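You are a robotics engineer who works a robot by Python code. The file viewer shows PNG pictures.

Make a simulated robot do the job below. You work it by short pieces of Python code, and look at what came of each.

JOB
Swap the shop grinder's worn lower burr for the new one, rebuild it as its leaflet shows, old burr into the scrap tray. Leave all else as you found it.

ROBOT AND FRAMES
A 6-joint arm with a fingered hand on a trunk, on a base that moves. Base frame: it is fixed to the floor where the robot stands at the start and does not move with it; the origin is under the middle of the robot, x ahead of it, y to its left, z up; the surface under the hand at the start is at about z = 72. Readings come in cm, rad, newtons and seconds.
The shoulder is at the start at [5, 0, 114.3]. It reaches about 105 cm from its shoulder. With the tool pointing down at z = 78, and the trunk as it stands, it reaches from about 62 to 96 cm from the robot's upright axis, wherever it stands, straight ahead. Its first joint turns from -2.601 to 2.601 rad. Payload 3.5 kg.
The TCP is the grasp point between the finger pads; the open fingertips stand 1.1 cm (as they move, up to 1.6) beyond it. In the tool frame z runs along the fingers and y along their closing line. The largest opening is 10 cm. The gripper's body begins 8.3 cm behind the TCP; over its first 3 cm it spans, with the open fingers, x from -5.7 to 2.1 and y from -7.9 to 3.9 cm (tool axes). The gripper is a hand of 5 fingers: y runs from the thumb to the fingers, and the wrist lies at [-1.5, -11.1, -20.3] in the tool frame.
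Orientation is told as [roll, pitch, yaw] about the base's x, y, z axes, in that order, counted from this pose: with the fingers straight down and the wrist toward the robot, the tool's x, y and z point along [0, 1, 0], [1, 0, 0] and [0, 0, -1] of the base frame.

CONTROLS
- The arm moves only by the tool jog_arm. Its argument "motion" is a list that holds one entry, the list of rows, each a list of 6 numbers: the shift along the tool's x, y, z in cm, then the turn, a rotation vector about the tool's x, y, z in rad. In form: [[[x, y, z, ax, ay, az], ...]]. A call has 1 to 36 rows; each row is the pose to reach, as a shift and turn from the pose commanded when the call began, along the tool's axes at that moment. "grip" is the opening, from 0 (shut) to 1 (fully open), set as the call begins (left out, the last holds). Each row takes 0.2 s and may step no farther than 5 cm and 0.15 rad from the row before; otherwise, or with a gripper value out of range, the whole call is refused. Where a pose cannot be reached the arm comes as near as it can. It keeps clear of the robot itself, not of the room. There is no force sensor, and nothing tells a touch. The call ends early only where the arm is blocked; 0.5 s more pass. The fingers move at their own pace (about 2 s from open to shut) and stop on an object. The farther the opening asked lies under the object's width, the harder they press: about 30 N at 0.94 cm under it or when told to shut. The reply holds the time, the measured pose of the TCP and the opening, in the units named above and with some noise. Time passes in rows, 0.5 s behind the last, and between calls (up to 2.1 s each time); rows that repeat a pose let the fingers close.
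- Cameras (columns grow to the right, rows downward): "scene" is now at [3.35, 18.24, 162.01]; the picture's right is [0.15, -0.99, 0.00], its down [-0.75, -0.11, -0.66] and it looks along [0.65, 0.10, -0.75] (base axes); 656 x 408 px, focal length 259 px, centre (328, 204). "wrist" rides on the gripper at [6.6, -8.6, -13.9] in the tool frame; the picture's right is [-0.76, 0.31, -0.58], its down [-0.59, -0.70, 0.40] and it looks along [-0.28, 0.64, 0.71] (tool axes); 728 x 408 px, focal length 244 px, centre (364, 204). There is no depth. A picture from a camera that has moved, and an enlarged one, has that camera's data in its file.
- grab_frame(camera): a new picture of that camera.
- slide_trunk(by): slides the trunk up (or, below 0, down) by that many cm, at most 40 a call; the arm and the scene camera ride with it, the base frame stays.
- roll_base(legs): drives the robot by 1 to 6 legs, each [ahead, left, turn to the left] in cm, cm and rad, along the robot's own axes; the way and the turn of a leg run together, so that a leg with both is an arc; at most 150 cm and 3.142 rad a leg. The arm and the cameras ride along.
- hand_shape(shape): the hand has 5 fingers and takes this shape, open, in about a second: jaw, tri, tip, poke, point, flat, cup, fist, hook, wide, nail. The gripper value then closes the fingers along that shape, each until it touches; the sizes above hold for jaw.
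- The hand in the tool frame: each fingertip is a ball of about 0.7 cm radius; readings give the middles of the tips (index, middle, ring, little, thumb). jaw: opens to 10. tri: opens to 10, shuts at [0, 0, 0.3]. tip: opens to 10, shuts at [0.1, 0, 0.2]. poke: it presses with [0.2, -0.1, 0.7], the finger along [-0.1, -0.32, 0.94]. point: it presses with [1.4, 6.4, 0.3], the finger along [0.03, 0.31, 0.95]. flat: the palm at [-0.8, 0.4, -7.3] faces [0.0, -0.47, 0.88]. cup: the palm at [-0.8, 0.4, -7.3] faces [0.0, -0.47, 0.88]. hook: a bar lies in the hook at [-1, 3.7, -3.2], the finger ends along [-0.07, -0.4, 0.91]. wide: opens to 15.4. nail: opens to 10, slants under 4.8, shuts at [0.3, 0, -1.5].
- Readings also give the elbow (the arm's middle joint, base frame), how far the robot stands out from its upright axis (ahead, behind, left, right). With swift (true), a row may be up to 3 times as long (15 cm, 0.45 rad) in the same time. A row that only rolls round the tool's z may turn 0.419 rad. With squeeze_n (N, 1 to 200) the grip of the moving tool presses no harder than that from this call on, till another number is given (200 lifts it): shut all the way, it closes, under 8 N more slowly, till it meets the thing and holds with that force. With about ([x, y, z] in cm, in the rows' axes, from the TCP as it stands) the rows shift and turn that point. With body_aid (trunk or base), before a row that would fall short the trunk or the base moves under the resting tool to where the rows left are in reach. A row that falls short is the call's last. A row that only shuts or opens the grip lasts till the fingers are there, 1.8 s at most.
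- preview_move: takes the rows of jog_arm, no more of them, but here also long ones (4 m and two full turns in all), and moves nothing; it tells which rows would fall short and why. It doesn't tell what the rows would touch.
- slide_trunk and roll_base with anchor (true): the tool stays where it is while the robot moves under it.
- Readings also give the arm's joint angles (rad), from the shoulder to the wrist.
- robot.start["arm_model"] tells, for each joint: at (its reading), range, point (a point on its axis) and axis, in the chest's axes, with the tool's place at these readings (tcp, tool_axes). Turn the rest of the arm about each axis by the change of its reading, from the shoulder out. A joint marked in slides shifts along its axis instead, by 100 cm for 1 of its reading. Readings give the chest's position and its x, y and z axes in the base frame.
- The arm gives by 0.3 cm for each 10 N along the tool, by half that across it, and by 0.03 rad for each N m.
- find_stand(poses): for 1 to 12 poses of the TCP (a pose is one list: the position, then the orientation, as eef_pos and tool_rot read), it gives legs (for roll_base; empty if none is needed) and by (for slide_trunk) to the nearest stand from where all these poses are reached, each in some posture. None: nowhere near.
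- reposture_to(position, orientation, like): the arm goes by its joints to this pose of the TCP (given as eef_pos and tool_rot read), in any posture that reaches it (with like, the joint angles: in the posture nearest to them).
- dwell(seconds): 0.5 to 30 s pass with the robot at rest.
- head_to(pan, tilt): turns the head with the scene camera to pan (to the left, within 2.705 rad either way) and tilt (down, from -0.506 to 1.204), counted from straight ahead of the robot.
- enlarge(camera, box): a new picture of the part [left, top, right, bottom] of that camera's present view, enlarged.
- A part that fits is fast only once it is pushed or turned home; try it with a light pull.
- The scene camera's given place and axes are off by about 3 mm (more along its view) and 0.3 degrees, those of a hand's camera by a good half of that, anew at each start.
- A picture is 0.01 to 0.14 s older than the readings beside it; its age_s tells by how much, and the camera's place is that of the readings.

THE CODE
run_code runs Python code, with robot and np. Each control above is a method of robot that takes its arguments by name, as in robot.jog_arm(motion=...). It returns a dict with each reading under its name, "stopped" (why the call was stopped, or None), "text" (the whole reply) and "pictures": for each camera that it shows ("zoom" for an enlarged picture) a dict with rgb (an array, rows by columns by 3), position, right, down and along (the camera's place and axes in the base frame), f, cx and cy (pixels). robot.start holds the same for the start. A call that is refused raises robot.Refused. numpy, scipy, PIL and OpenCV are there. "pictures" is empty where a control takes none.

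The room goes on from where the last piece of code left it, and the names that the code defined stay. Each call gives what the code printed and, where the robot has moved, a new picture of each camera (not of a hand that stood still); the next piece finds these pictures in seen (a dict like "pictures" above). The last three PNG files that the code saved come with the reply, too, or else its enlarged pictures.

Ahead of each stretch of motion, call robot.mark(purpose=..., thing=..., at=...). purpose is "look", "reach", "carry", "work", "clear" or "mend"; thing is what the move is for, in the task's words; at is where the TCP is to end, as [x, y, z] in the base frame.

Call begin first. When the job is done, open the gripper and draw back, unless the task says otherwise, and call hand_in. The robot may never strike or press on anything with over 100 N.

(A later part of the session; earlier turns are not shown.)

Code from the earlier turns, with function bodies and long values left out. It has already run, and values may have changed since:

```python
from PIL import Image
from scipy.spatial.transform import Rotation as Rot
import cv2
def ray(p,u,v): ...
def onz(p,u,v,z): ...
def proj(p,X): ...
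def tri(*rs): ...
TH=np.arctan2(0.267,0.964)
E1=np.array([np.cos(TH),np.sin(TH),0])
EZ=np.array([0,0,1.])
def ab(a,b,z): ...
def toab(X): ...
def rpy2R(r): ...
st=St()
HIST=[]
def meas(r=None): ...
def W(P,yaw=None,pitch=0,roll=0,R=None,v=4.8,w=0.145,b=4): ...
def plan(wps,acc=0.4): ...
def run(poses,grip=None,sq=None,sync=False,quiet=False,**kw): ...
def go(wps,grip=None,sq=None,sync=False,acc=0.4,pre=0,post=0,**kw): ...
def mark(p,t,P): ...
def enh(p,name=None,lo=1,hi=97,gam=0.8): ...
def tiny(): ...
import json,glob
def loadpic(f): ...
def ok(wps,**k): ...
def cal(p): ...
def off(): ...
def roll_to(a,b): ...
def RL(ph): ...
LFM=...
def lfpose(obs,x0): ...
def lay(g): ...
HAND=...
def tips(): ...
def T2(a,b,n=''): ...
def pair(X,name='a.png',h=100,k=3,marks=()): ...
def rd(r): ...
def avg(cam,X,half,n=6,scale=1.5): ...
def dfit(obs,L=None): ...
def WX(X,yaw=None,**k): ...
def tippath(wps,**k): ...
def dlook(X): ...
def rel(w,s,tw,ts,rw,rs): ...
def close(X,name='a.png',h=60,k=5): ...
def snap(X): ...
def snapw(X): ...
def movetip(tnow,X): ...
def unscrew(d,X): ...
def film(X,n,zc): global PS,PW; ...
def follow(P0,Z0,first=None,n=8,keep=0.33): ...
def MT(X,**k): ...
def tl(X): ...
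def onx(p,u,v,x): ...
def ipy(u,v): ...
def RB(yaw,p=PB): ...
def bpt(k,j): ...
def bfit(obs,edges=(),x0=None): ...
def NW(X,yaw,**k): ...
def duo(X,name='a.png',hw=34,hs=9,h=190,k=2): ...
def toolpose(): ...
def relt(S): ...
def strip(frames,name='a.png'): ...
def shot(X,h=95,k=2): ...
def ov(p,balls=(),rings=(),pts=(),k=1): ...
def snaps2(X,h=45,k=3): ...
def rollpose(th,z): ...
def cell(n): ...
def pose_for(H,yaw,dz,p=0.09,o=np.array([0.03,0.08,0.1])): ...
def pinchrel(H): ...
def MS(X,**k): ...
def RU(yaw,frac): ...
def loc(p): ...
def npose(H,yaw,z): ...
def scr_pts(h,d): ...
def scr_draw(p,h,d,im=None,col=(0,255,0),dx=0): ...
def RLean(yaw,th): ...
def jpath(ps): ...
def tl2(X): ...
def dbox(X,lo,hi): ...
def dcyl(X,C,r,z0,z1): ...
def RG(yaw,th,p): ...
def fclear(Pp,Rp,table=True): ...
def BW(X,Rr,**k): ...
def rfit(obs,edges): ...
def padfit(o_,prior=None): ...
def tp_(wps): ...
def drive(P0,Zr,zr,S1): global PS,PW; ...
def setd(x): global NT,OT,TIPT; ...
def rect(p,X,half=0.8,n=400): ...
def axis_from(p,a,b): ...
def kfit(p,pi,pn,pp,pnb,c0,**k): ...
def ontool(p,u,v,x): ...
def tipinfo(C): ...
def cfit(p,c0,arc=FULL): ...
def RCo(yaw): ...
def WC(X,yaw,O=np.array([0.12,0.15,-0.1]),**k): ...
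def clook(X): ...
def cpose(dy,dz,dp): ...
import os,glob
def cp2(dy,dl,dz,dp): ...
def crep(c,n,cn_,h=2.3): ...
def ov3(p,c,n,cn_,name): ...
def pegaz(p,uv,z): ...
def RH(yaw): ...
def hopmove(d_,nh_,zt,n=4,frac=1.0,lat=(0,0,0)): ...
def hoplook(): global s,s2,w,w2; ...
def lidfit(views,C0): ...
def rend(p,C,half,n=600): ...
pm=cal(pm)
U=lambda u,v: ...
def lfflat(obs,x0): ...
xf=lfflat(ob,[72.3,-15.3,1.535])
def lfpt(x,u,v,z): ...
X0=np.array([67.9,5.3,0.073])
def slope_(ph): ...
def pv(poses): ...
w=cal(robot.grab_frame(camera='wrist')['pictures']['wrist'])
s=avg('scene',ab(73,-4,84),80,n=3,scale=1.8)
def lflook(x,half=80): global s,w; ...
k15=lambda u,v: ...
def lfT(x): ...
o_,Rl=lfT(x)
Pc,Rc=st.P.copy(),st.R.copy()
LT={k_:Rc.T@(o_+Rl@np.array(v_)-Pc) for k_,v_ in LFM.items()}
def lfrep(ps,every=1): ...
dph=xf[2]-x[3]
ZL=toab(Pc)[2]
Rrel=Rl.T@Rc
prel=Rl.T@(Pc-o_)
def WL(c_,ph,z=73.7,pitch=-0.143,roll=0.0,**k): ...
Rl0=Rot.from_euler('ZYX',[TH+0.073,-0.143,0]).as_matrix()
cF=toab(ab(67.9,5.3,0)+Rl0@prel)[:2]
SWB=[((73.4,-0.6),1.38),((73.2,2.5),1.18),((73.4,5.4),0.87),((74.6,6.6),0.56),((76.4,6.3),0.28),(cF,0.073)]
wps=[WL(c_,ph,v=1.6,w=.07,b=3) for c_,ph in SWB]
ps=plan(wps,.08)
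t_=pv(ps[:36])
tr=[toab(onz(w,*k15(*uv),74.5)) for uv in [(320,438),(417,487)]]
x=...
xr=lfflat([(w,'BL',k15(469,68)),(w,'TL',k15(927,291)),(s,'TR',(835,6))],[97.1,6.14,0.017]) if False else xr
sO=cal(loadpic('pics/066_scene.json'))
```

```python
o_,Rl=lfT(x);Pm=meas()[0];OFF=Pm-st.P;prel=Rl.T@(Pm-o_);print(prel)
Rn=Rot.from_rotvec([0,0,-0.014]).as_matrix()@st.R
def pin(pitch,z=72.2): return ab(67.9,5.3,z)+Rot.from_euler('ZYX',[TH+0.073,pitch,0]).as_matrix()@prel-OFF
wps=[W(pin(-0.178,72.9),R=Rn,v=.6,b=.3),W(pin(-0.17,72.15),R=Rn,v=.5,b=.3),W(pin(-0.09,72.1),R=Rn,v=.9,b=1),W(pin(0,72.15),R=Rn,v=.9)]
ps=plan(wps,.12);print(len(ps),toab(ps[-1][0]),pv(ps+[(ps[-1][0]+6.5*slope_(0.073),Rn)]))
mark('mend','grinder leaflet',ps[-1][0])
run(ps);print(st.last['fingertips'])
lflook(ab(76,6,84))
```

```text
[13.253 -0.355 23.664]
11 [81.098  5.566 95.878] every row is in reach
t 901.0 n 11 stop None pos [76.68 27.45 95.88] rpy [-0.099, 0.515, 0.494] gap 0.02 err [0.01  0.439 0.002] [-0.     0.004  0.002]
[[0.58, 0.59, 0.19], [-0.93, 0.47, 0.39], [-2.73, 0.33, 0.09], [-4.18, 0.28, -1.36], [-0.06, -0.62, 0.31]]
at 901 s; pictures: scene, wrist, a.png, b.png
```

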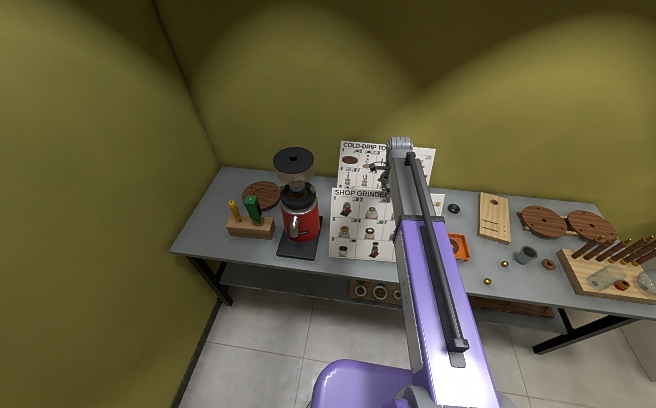

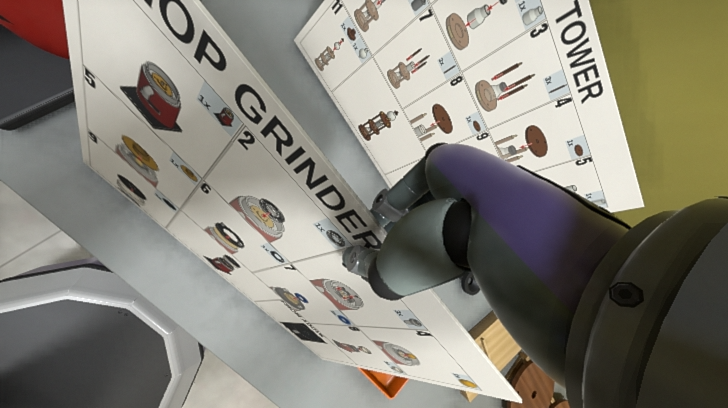

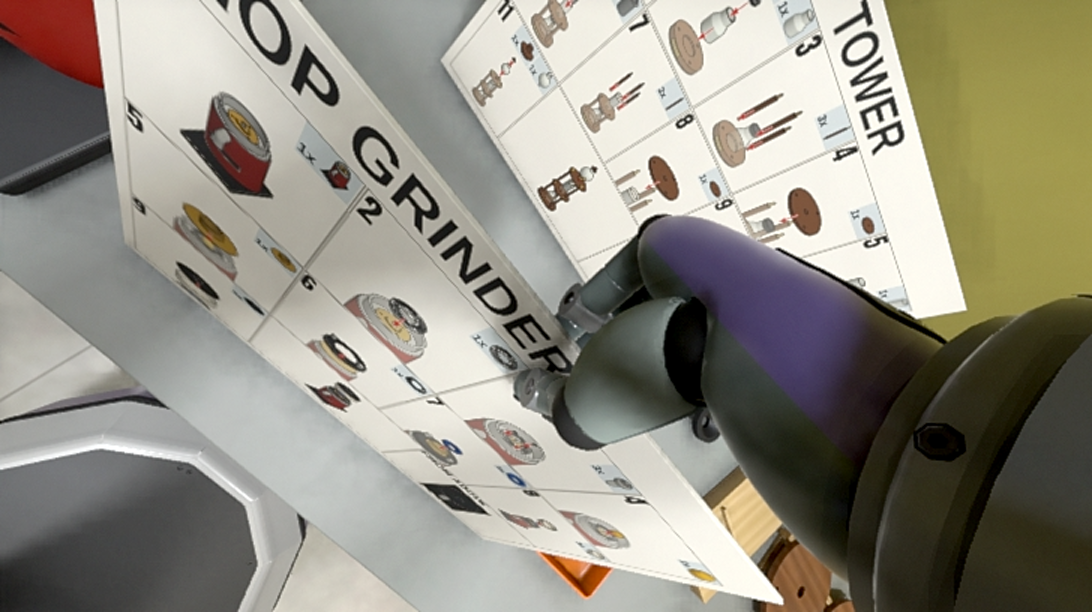

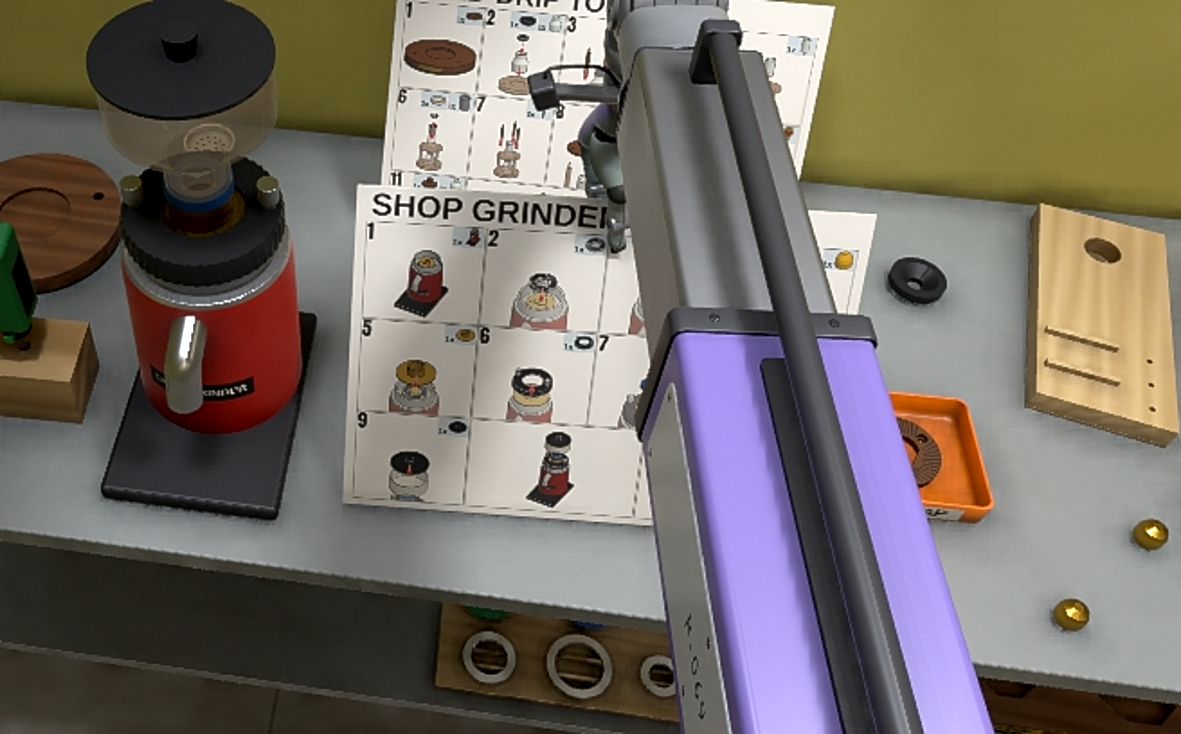

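```python
x=lfpose([(s,'TL',(356,185)),(s,'TR',(878,215)),(s,'BL',(343,501)),(w,'BL',k15(124,243)),(w,'BR',k15(484,539)),(w,'TR',k15(784,603))],[68,5,72.2,0.07,0,0])
xr_=lfpose([(w,'BL',k15(441,62)),(w,'TR',k15(967,310)),(s,'TR',(835,6)),(pm,'TL',U(92,65)),(pm,'TR',U(592,108)),(pm,'BL',U(66,387))],[97,6,72.2,0.01,0,0])
print('wall foot',[np.round(toab(onz(s,*uv,72.15)),1) for uv in [(20,103),(330,136),(850,186),(1000,203),(1170,219)]])
P,R=meas();O_,d_=ray(w,*k15(570,302));Ot,dt=R.T@(O_-P),R.T@d_
for xx in (1.4,1.7,2.0): print('PIP',np.round(Ot+dt*(xx-Ot[0])/dt[0],2))
print(HAND);tiny()
fs=sorted(glob.glob('pics/*_zoom.json'),key=lambda f:int(os.path.basename(f).split('_')[0]))
for f in fs[-140:]:
    d=json.load(open(f))
    if abs(d['f']-244*408/220)<3: print(f,np.round(d['position'],1),end='; ')
```

```text
origin [67.751  5.364 72.334] yaw,pitch,roll [0.068 0.005 0.001] res 0.15 {'BL': [66.3, 26.4, 72.7], 'BR': [69.2, -15.6, 72.6], 'TL': [81.2, 27.4, 98.6], 'TR': [84.0, -14.6, 98.5], 'FL': [85.3, 27.7, 72.7], 'FR': [88.1, -14.3, 72.6]}
origin [96.391  6.177 72.564] yaw,pitch,roll [-0.012  0.038 -0.016] res 0.13 {'BL': [96.6, 27.2, 72.5], 'BR': [96.2, -14.9, 73.2], 'TL': [112.4, 27.5, 97.9], 'TR': [111.9, -14.6, 98.6], 'FL': [115.6, 27.0, 71.9], 'FR': [115.2, -15.1, 72.6]}
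wall foot [array([114.8,  73.2,  72.2]), array([114.7,  35. ,  72.2]), array([115.4, -24.8,  72.2]), array([115.1, -41.1,  72.2]), array([115.4, -59.3,  72.2])]
PIP [ 1.4   1.43 -3.49]
PIP [ 1.7   0.82 -4.11]
PIP [ 2.    0.21 -4.72]
[('cam', (6.6, -8.6, -13.9), 2.3), ('brk', (3, -9, -16.5), 1.5), ('wrist', (-1.5, -11.1, -20.3), 5), ('flange', (-1.5, -7, -14.8), 3.8), ('palm', (-1.5, -1.5, -9.5), 3.6), ('thMCP', (-0.3, -4.3, -5.3), 1.5), ('knuck', (0.3, 3, -8.5), 1.6), ('little', (-4.5, 1, -6), 1.5), ('tips', (0, 0, -0.5), 1.6)]
pics/3193_zoom.json [ 52.4  45.  124.5]; pics/3194_zoom.json [ 52.4  45.  124.5]; pics/3217_zoom.json [ 52.7  43.1 123.7]; pics/3218_zoom.json [ 52.7  43.1 123.7]; pics/3244_zoom.json [ 53.6  43.2 123.8]; pics/3245_zoom.json [ 53.6  43.2 123.8]; pics/3265_zoom.json [ 53.7  43.3 121.8]; pics/3266_zoom.json [ 53.7  43.3 121.8]; pics/3309_zoom.json [ 56.4  53.4 129.5]; pics/3310_zoom.json [ 56.4  53.4 129.5]; pics/3311_zoom.json [ 56.4  53.4 129.5]; pics/3322_zoom.json [ 55.2  53.3 127.7]; pics/3323_zoom.json [ 55.2  53.3 127.7]; pics/3324_zoom.json [ 55.2  53.3 127.7]; pics/3336_zoom.json [ 55.3  53.3 131.1]; pics/3337_zoom.json [ 55.3  53.3 131.1]; pics/3338_zoom.json [ 55.3  53.3 131.1]; pics/3347_zoom.json [ 55.3  53.3 131.1]; pics/3348_zoom.json [ 55.3  53.3 131.1]; pics/3349_zoom.json [ 55.3  53.3 131.1];
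at 901 s; pictures: t.png
```

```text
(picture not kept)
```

```python
wA=cal(loadpic('pics/3311_zoom.json'));sA=cal(loadpic('pics/3313_zoom.json'));print(sA['position'],sA['f'])
PA=np.array([65.03,59.79,115.52]);RA=rpy2R([-0.002,0.009,1.299])
for nm,a_,b_ in (('PIP disc',(655,105),(305,33)),('DIP',(612,180),(366,118)),('tip',(577,212),(384,172)),('thumb IP disc',(567,349),(523,181))):
    X,e_=tri(ray(wA,a_[0]/1.5,a_[1]/1.5),ray(sA,b_[0]/1.5,b_[1]/1.5));print(nm,np.round(RA.T@(X-PA),2),np.round(e_,2))
wB=cal(loadpic('pics/3338_zoom.json'));sB=cal(loadpic('pics/3340_zoom.json'))
print([f for f in fs[-60:]][:3])
sC=[p for p in [loadpic(f) for f in fs[-175:-150]] if p['rgb'].shape[1]==656]
tiny()
```

```text
[ 15.761  23.674 168.249] 2397.7
PIP disc [ 1.98  1.79 -3.99] [0.02 0.02]
DIP [ 0.97  1.7  -1.05] [0.06 0.06]
tip [0.99 1.3  0.31] [0.01 0.01]
thumb IP disc [ 0.71 -3.03 -1.65] [0.01 0.01]
['pics/3277_zoom.json', 'pics/3278_zoom.json', 'pics/3279_zoom.json']
at 901 s; pictures: t.png
```

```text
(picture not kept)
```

```python
xr=np.array([97.05,6.2,0.012])
def lfE(x,th,u=15.05,z=26.15,v=0.2,lift=0): return ab(x[0],x[1],72.2+lift)+Rot.from_euler('ZY',[TH+x[2],-th]).as_matrix()@np.array([u,v,z])
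Ct=np.array([0,2.1,-2.6])
def hookpose(x,th,p,back=0,up=0,dyaw=0):
    R=RB(TH+x[2]+dyaw,p);return (lfE(x,th)-R@Ct+back*E1+up*EZ,R)
Pa=st.P.copy();Ra=st.R.copy()
mark('clear','grinder leaflet',ab(92,6,104))
run([(Pa,Ra)],grip=0.4)
wps=[W(Pa+6.5*slope_(0.073),R=Ra,v=3,b=3),W(ab(93,6.3,104),R=RB(TH+0.03,0.05))]
assert ok(wps)
go(wps)
Hh=hookpose(xr,0,-0.12,back=-0.4,up=5.5)
mark('mend','cold-drip leaflet',Hh[0])
roll_to(16,0.3)
wps=[W(Hh[0],R=Hh[1],v=3)]
assert ok(wps)
go(wps);tips();print(toab(meas()[0]))
w=avg('wrist',ab(112,6,98),130,n=2,scale=1.5);enh(w,'a.png',hi=99.5,gam=.8)
s=avg('scene',ab(100,6,90),70,n=3,scale=1.8);enh(s,'b.png',hi=99.5,gam=.9)
```

```text
t 902.8 n 1 stop None pos [76.57 27.29 95.88] rpy [-0.101, 0.513, 0.493] gap 4.09 err [-0.1    0.279  0.002] [-0.001  0.001  0.002]
t 904.9 n 8 stop None pos [ 88.02  31.22 103.93] rpy [0.0, 0.054, 0.304] gap 4.11 err [ 0.076  0.325 -0.07 ] [-0.001  0.004  0.004]
t 906.3 stopped None pos [94.79, 33.16, 103.76] ab [100.202   6.655 103.76 ] rot [0.0, 0.051, 0.306] gap 4.11 
 q [-0.063, 1.632, 0.0, 0.211, -0.017, -1.037, 0.033] chest [15.71, 5.0, 120.56] robot [15.36, 4.87, 0.272]
t 907.7 n 5 stop None pos [104.19  35.67 101.13] rpy [0.003, -0.116, 0.28] gap 4.11 err [0.006 0.008 0.113] [ 0.002  0.005 -0.002]
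   tips [0.7, 2.75, 0.34] [-1.03, 2.71, 0.43] [0.01, -2.84, 0.32] gap 4.11
[109.931   6.565 101.13 ]
at 908 s; pictures: scene, wrist, a.png, b.png
```

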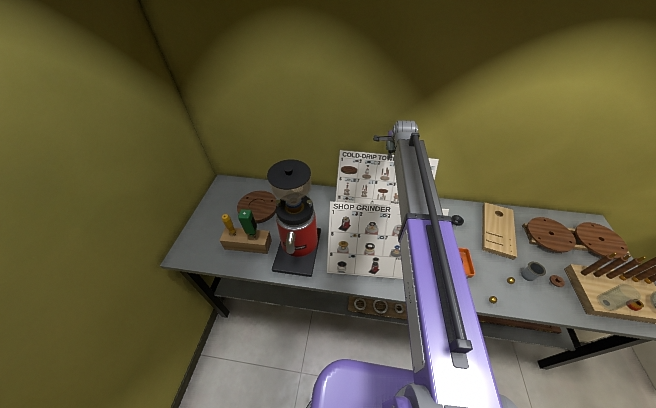

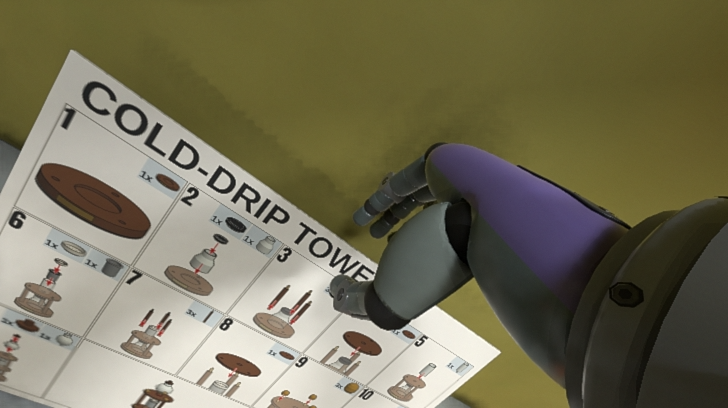

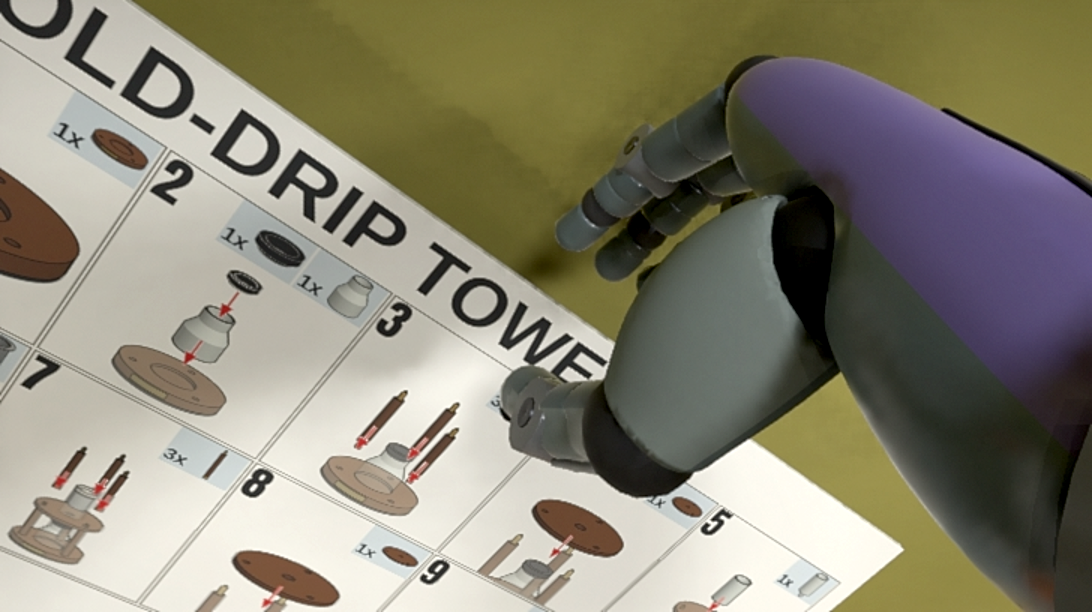

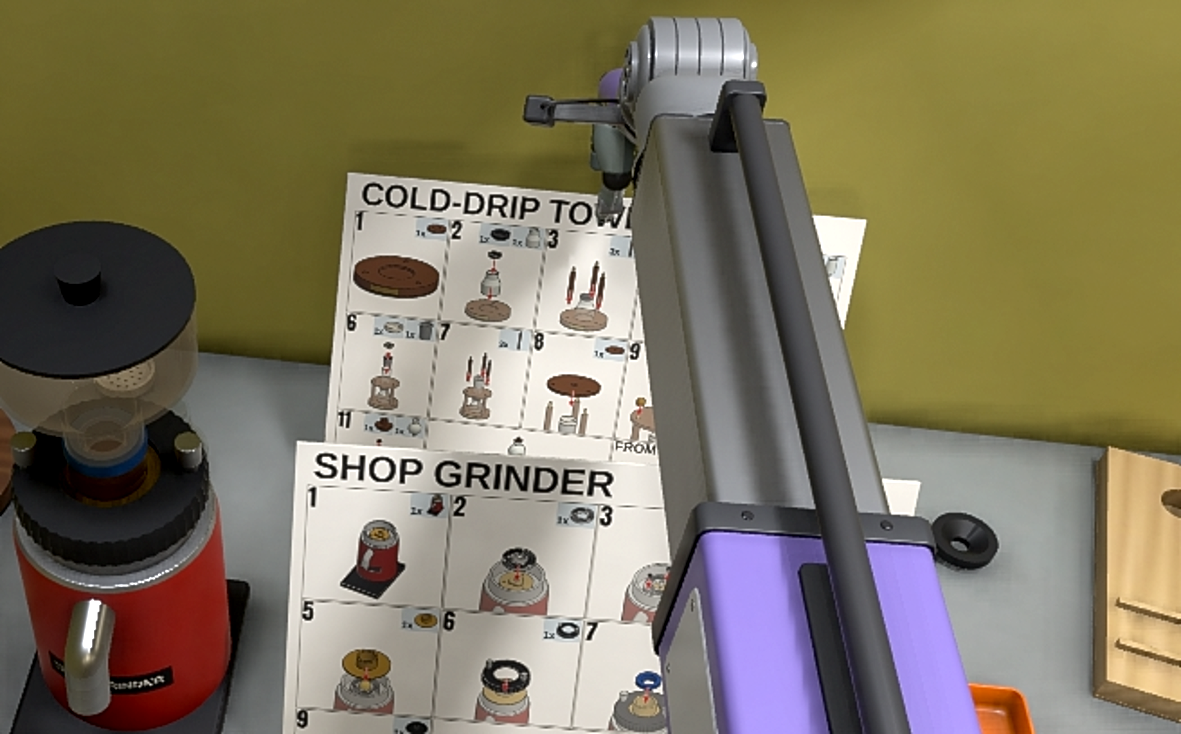

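```python
wf=cal(seen['wrist']) if 'wrist' in seen else cal(robot.grab_frame(camera='wrist')['pictures']['wrist'])
TLr=T2((wf,70.5,48),(s,348,172),'TL');TRr=T2((w,904,550),(s,867,219),'TR')
print([np.round(toab(onz(w,*uv,(TLr[2]+TRr[2])/2)),2) for uv in [(150,5),(400,194),(600,333)]],[np.round(toab(onz(w,*uv,98.5)),2) for uv in [(150,5),(400,194),(600,333)]])
print('wall foot',[np.round(toab(onz(s,*uv,72.15)),1) for uv in [(205,353),(325,365),(875,424),(1100,448)]],[np.round(toab(onz(wf,*uv,72.15)),1) for uv in [(3,141),(18,151),(452,397)]])
P,R=meas();print([np.round(toab(P+R@np.array(t)),2) for t in st.last['fingertips']]);tiny()
```

```text
TL [100.22  56.16  98.71] ab [111.58  27.37  98.71] [0.01 0.01]
TR [111.62  15.76  98.63] ab [111.78 -14.61  98.63] [0.09 0.09]
[array([111.93,  20.96,  98.67]), array([111.58,  12.35,  98.67]), array([111.68,   3.82,  98.67])] [array([112.07,  21.05,  98.5 ]), array([111.72,  12.34,  98.5 ]), array([111.82,   3.72,  98.5 ])]
wall foot [array([115.1,  41.4,  72.2]), array([115.2,  29.2,  72.2]), array([115.3, -24.1,  72.2]), array([115.3, -44.8,  72.2])] [array([115.1,  42.4,  72.2]), array([115. ,  40.7,  72.2]), array([115.4, -40.2,  72.2])]
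[array([112.69,   7.29, 101.11]), array([112.68,   5.56, 101.01]), array([112.68,   3.89, 101.3 ]), array([112.69,   2.28, 102.57]), array([107.15,   6.55, 100.48])]
at 908 s; pictures: t.png
```

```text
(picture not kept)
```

```python
xr=np.array([96.93,6.38,0.005]);OFF=off()*0.7
def HW(*a,v=1.5,b=1,w=0.145,**k):
    P,R=hookpose(*a,**k);return W(P-OFF,R=R,v=v,b=b,w=w)
wps=[HW(xr,0,-0.12,back=0.5,up=3.5,v=2,b=1),HW(xr,0,-0.12,back=0.5,v=1.8,b=0.3),HW(xr,0.0,-0.11,back=0.0,v=.7,b=.3),HW(xr,0.07,0.0,dyaw=0.01,v=1.3,w=.07,b=2),HW(xr,0.15,0.15,dyaw=0.03,v=1.3,w=.07,b=2),HW(xr,0.23,0.28,dyaw=0.05,v=1.3,w=.07)]
ps=plan(wps,.2)
prof=[(2.75+.65,0.35),(3.8,-4.0),(4.0,-8.5),(3.9,-11.3),(0,-16.5)]
print([round(max(toab(P+R@np.array([0,y_,z_]))[0] for y_,z_ in prof),1) for P,R in ps],len(ps))
t_=pv(ps);print(t_)
if 'every' in t_:
    mark('mend','cold-drip leaflet',ps[-1][0])
    run(ps);print(st.last['fingertips'])
    lflook(ab(100,6,90),70)
```

```text
[np.float64(113.5), np.float64(114.0), np.float64(114.1), np.float64(114.1), np.float64(113.7), np.float64(113.1), np.float64(112.3), np.float64(111.7), np.float64(111.3), np.float64(110.8), np.float64(110.3), np.float64(109.9), np.float64(109.7)] 13
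every row is in reach
t 910.8 n 13 stop None pos [97.42 33.94 99.08] rpy [0.001, 0.283, 0.327] gap 4.16 err [-0.003  0.244 -0.015] [-0.     0.003  0.002]
[[0.59, 2.85, 0.38], [-1.03, 2.71, 0.43], [-2.7, 2.72, 0.14], [-4.31, 2.87, -1.13], [0.01, -2.84, 0.32]]
at 911 s; pictures: scene, wrist, a.png, b.png
```

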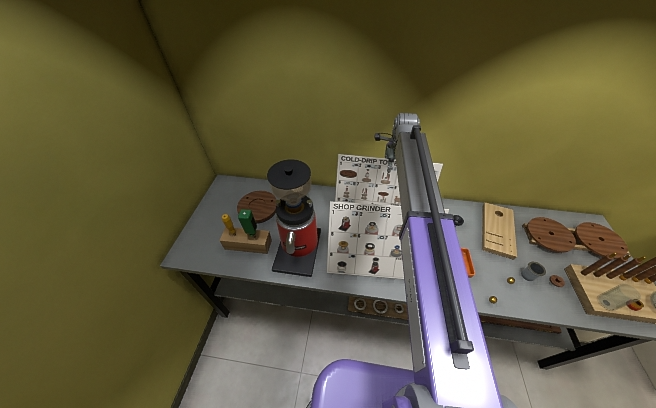

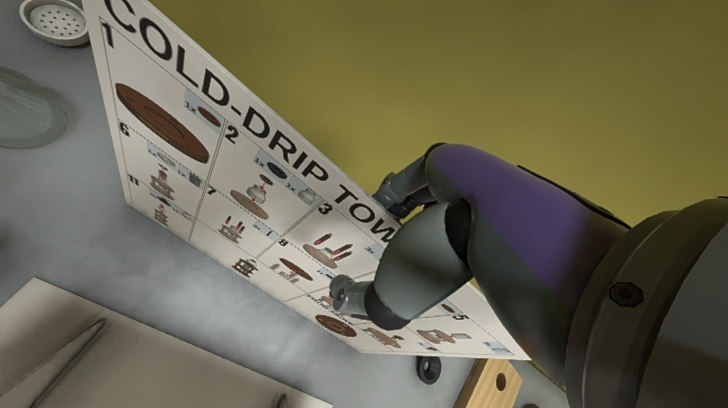

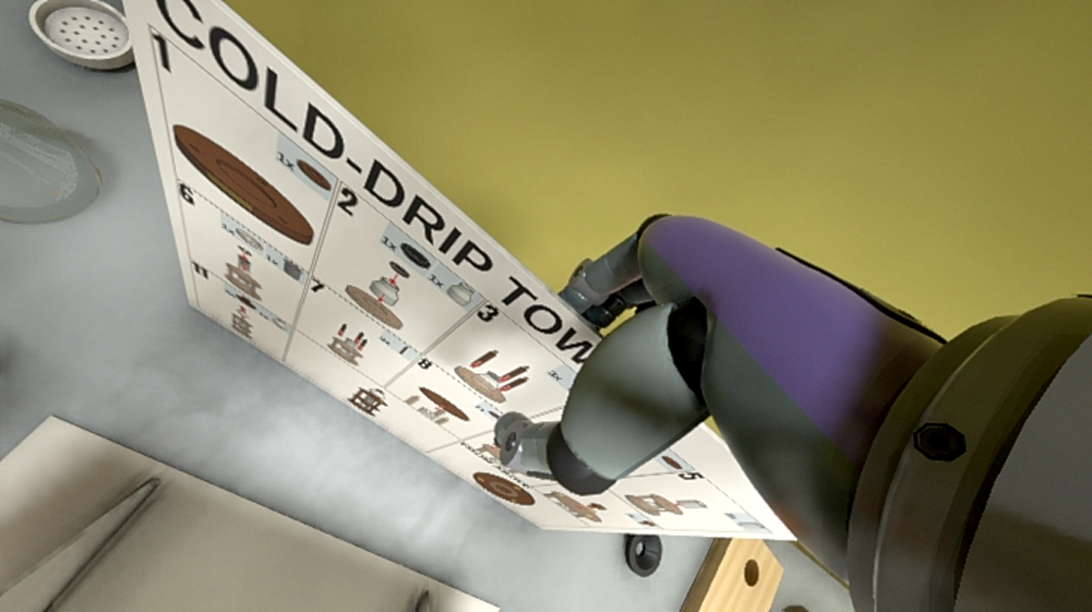

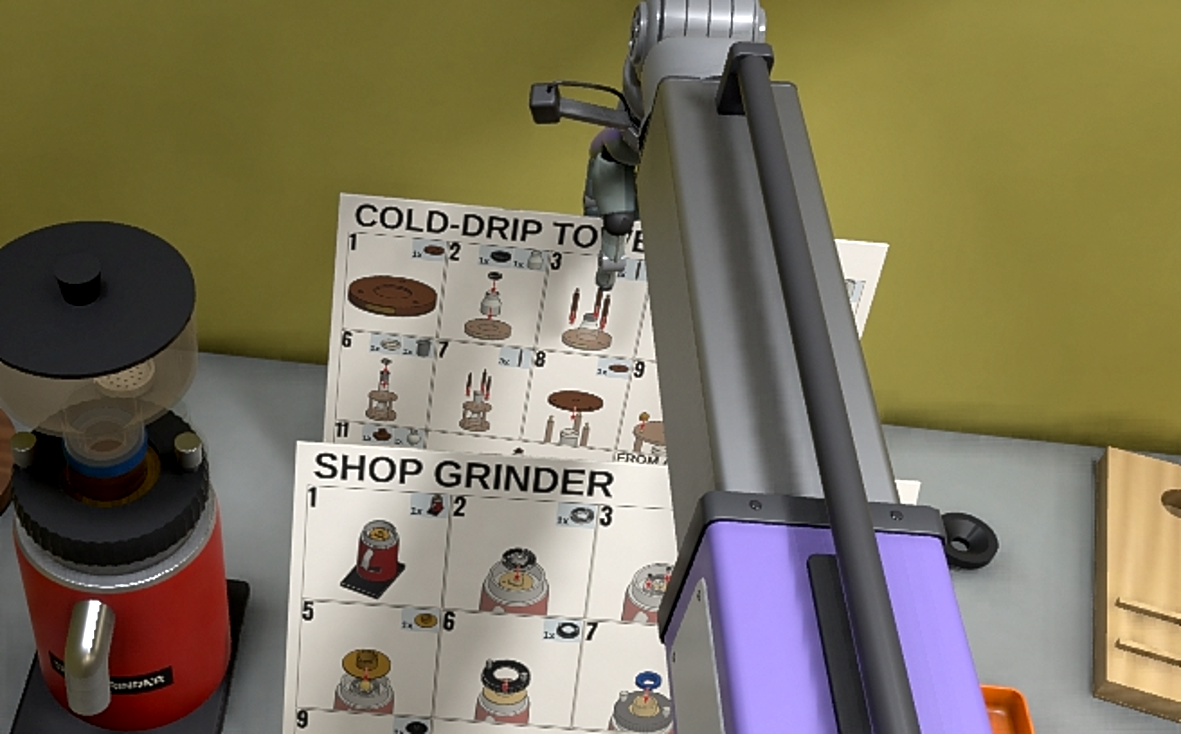

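```python
x=lfpose([(s,'TL',(340,193)),(s,'TR',(888,244)),(w,'BL',k15(190,305)),(w,'BR',k15(545,528)),(w,'TR',k15(797,540))],[97,6.3,72.2,0.005,-.23,0])
o_,Rl=lfT(x);P,R=meas();print('TCP in leaflet',Rl.T@(P-o_))
nrm=Rl@np.array([0.87,0,-0.493]);dist=(o_+Rl@np.array([14.75,0,26.3])-P)@nrm+0.15;print('to mid-plane',dist)
Pc,Rc=st.P.copy(),st.R.copy()
def rz(a): return Rot.from_rotvec([0,0,a]).as_matrix()
ps=[(Pc+nrm*dist*u_,rz(0.06*u_)@Rc) for u_ in (0.35,0.65,0.9,1.0)]
mark('mend','cold-drip leaflet',ps[-1][0])
run(ps,grip=0,sq=200,quiet=True)
if st.last['finger_gap']>0.6: run([ps[-1]],grip=0,sq=200,quiet=True)
print(st.last['fingertips'],st.last['finger_gap'])
assert st.last['finger_gap']<0.7
Pc,Rc=st.P.copy(),st.R.copy()
go([W(Pc+[0,0,1.3]-0.8*E1,R=Rc,v=.6)],acc=.15);print(st.last['fingertips'])
lflook(ab(100,6,90),70)
```

```text
origin [96.635  6.488 71.769] yaw,pitch,roll [-0.001 -0.213  0.005] res 0.97 {'BL': [96.6, 27.5, 72.2], 'BR': [96.6, -14.6, 72.0], 'TL': [105.5, 27.4, 100.7], 'TR': [105.5, -14.7, 100.5], 'FL': [115.1, 27.5, 76.3], 'FR': [115.1, -14.6, 76.1]}
TCP in leaflet [11.945  0.363 25.356]
to mid-plane 2.1253951114999032
[[0.69, 2.83, 0.39], [-1.14, 2.57, 0.42], [-2.73, 2.08, 0.11], [-4.28, 2.0, -1.18], [0.03, -1.02, 0.33]] 2.5
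Traceback (most recent call last):
  File "code564", line 11, in <module>
    assert st.last['finger_gap']<0.7
           ^^^^^^^^^^^^^^^^^^^^^^^^^
AssertionError
at 913 s; pictures: scene, wrist
```

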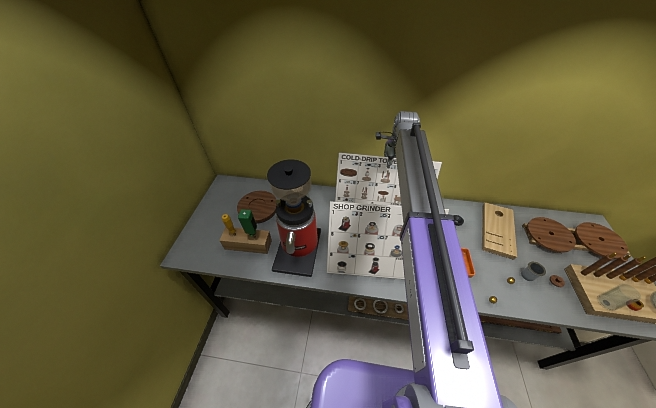

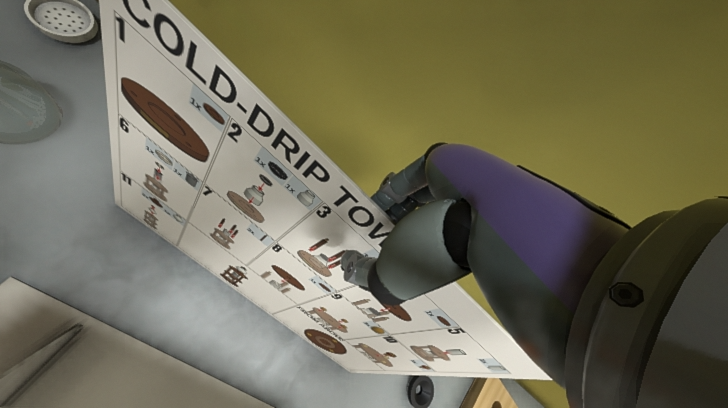

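```python
r=robot.grab_frame(camera='wrist');print({k_:r.get(k_) for k_ in ('t','eef_pos','tool_rot','finger_gap','fingertips')});print(st.last['text'][:900]);print(st.P,[ (h[4],h[5]) for h in HIST[-3:]])
lflook(ab(100,6,90),70)
```

```text
{'t': None, 'eef_pos': None, 'tool_rot': None, 'finger_gap': None, 'fingertips': None}
t: 913.0
eef_pos: [99.35, 34.36, 98.64]
tool_rot: [0.0, 0.278, 0.387]
finger_gap: 2.5
shape: jaw
fingertips: [[0.69, 2.83, 0.39], [-1.14, 2.57, 0.42], [-2.73, 2.08, 0.11], [-4.28, 2.0, -1.18], [0.03, -1.02, 0.33]]
joint angles: [-0.049, 1.58, 0.0, 0.307, 0.026, -1.213, -0.072]
elbow: [85.75, 27.39, 121.29]
joints allow a turn about the tool's z of: [0.873, -0.524]
trunk travel left (down, up): [-70.1, 0.9]
robot x, y, heading: [15.35, 4.87, 0.272]
stands out: [95.5, 33.9, 31.9, 31.3]
chest position: [15.7, 4.99, 120.56]
chest axes: [[0.9637, 0.2669, -0.0014], [-0.2669, 0.9637, -0.0008], [0.0011, 0.0011, 1.0]]
head pan, tilt: [0.152, 0.853]
[99.378 34.24  98.462] [(4.16, 910.8), (2.96, 912.2), (2.5, 913.0)]
at 914 s; pictures: a.png, b.png
```

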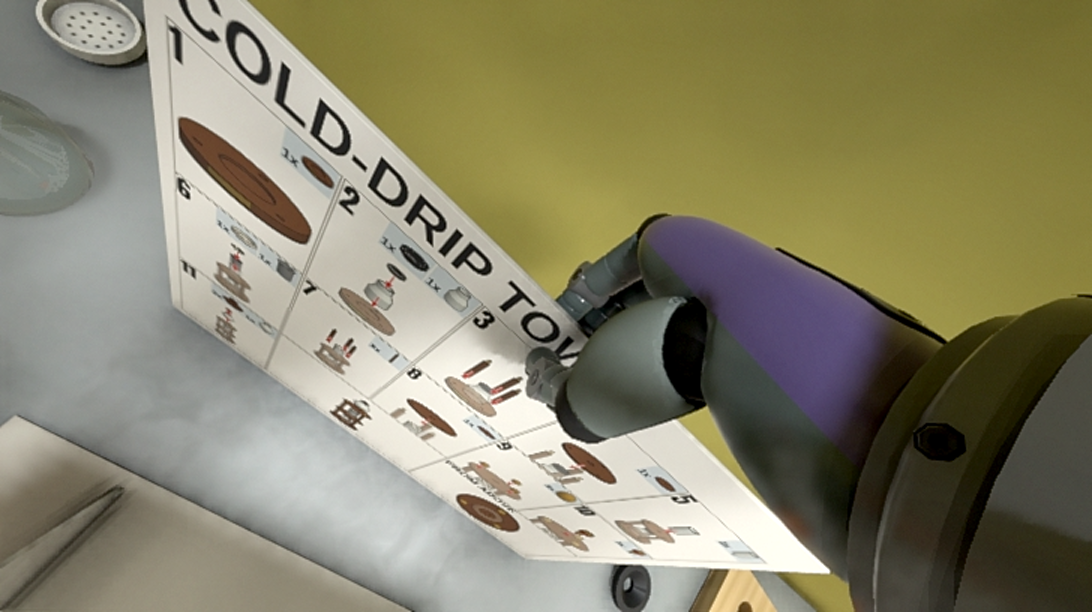

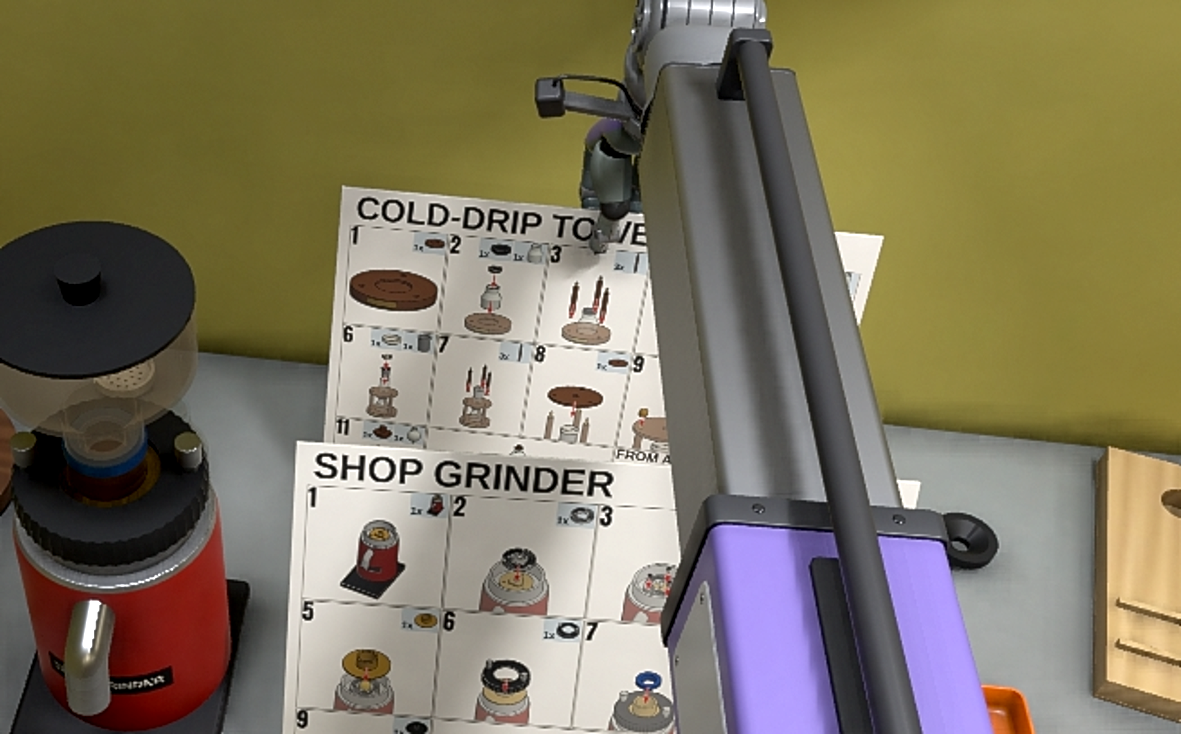

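```python
r=robot.dwell(seconds=0.5);st.last=r;print(r['t'],r['finger_gap'],r['fingertips'],r['eef_pos'])
lflook(ab(100,6,90),70)
```

```text
914.7 1.69 [[0.63, 2.02, 0.24], [-1.0, 1.92, 0.2], [-2.72, 1.74, 0.08], [-4.26, 2.04, -1.26], [0.15, 0.81, -0.36]] [99.3, 34.26, 98.5]
at 915 s; pictures: scene, wrist, a.png, b.png
```

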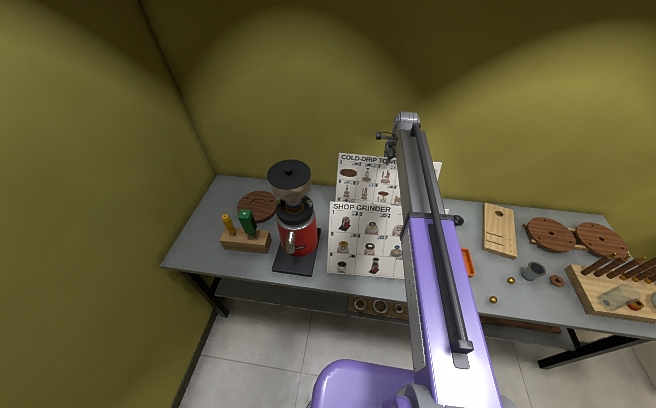

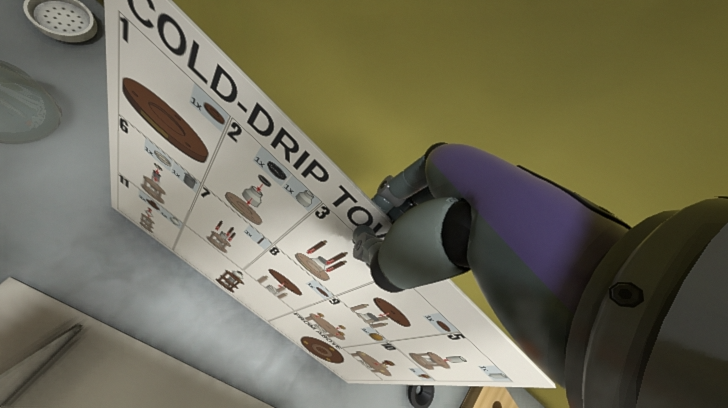

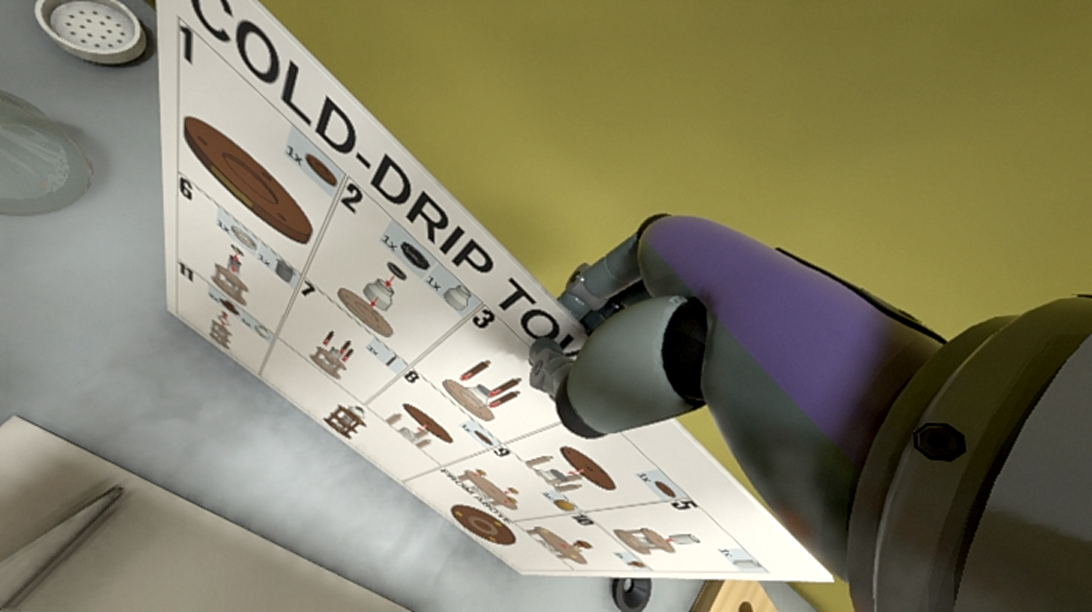

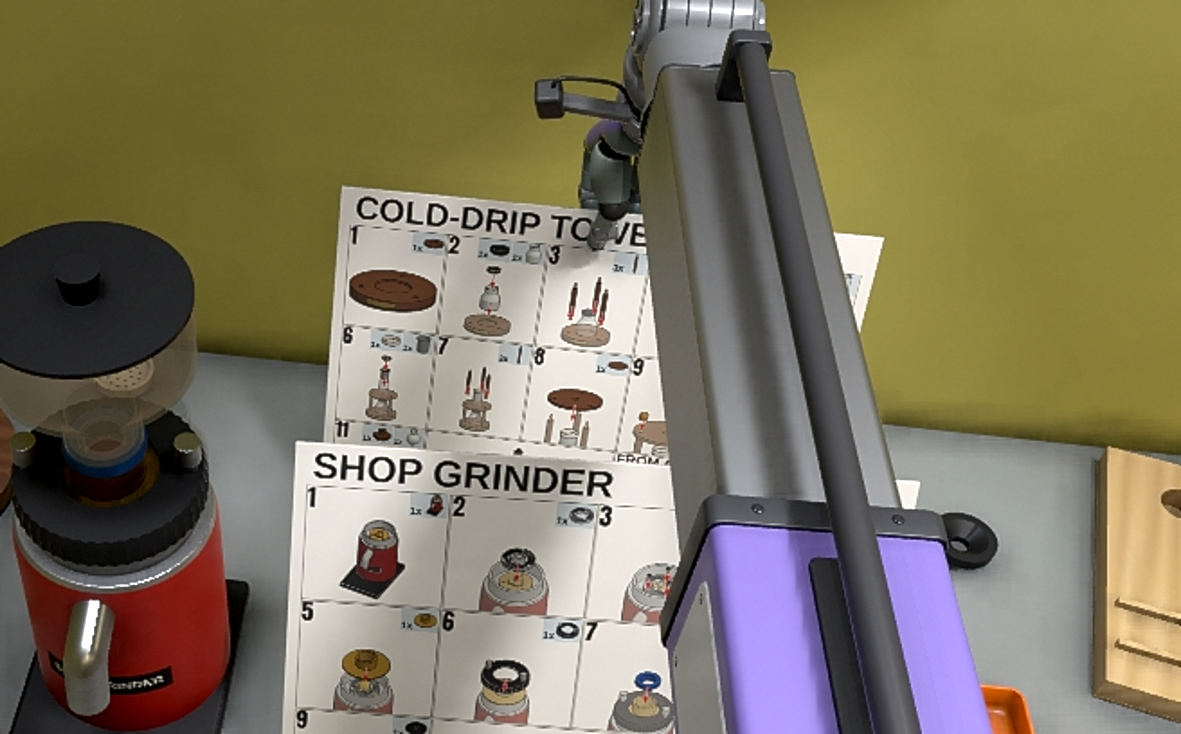

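```python
x=lfpose([(s,'TL',(341,186)),(s,'TR',(884,237)),(w,'BL',k15(168,310)),(w,'BR',k15(521,574)),(w,'TR',k15(834,582))],[97,6.3,72.2,0.005,-.15,0])
o_,Rl=lfT(x);Pc,Rc=st.P.copy(),st.R.copy()
XR0=np.array([91.85,5.6,0.019])
d_=ab(XR0[0]-x[0],XR0[1]-x[1],0);print(toab(d_))
Rn=rz(0.8*(XR0[2]-x[3]))@Rc
wps=[W(Pc+[0,0,1.6]+0.15*d_,R=Rc,v=.7,b=.8),W(Pc+[0,0,1.7]+d_-0.5*E1,R=Rn,v=1.2)]
ps=plan(wps,.12);t_=pv(ps);print(len(ps),t_)
if 'every' in t_:
    mark('mend','cold-drip leaflet',ps[-1][0])
    run(ps);print(st.last['fingertips'])
    lflook(ab(98,6,90),70)
```

```text
origin [95.721  6.242 72.689] yaw,pitch,roll [-0.017 -0.125 -0.015] res 0.14 {'BL': [96.1, 27.3, 72.7], 'BR': [95.3, -14.8, 73.3], 'TL': [107.5, 27.5, 100.3], 'TR': [106.7, -14.6, 100.9], 'FL': [114.9, 27.0, 75.1], 'FR': [114.1, -15.1, 75.8]}
[-3.871 -0.642  0.   ]
8 every row is in reach
t 916.6 n 8 stop None pos [ 95.4   32.45 100.3 ] rpy [-0.004, 0.281, 0.41] gap 1.58 err [ 0.063 -0.005  0.138] [-0.004 -0.001 -0.003]
[[0.68, 2.13, 0.33], [-1.0, 1.92, 0.2], [-2.66, 1.63, 0.0], [-4.22, 2.55, -1.16], [0.29, 0.89, -0.37]]
at 917 s; pictures: scene, wrist, a.png, b.png
```

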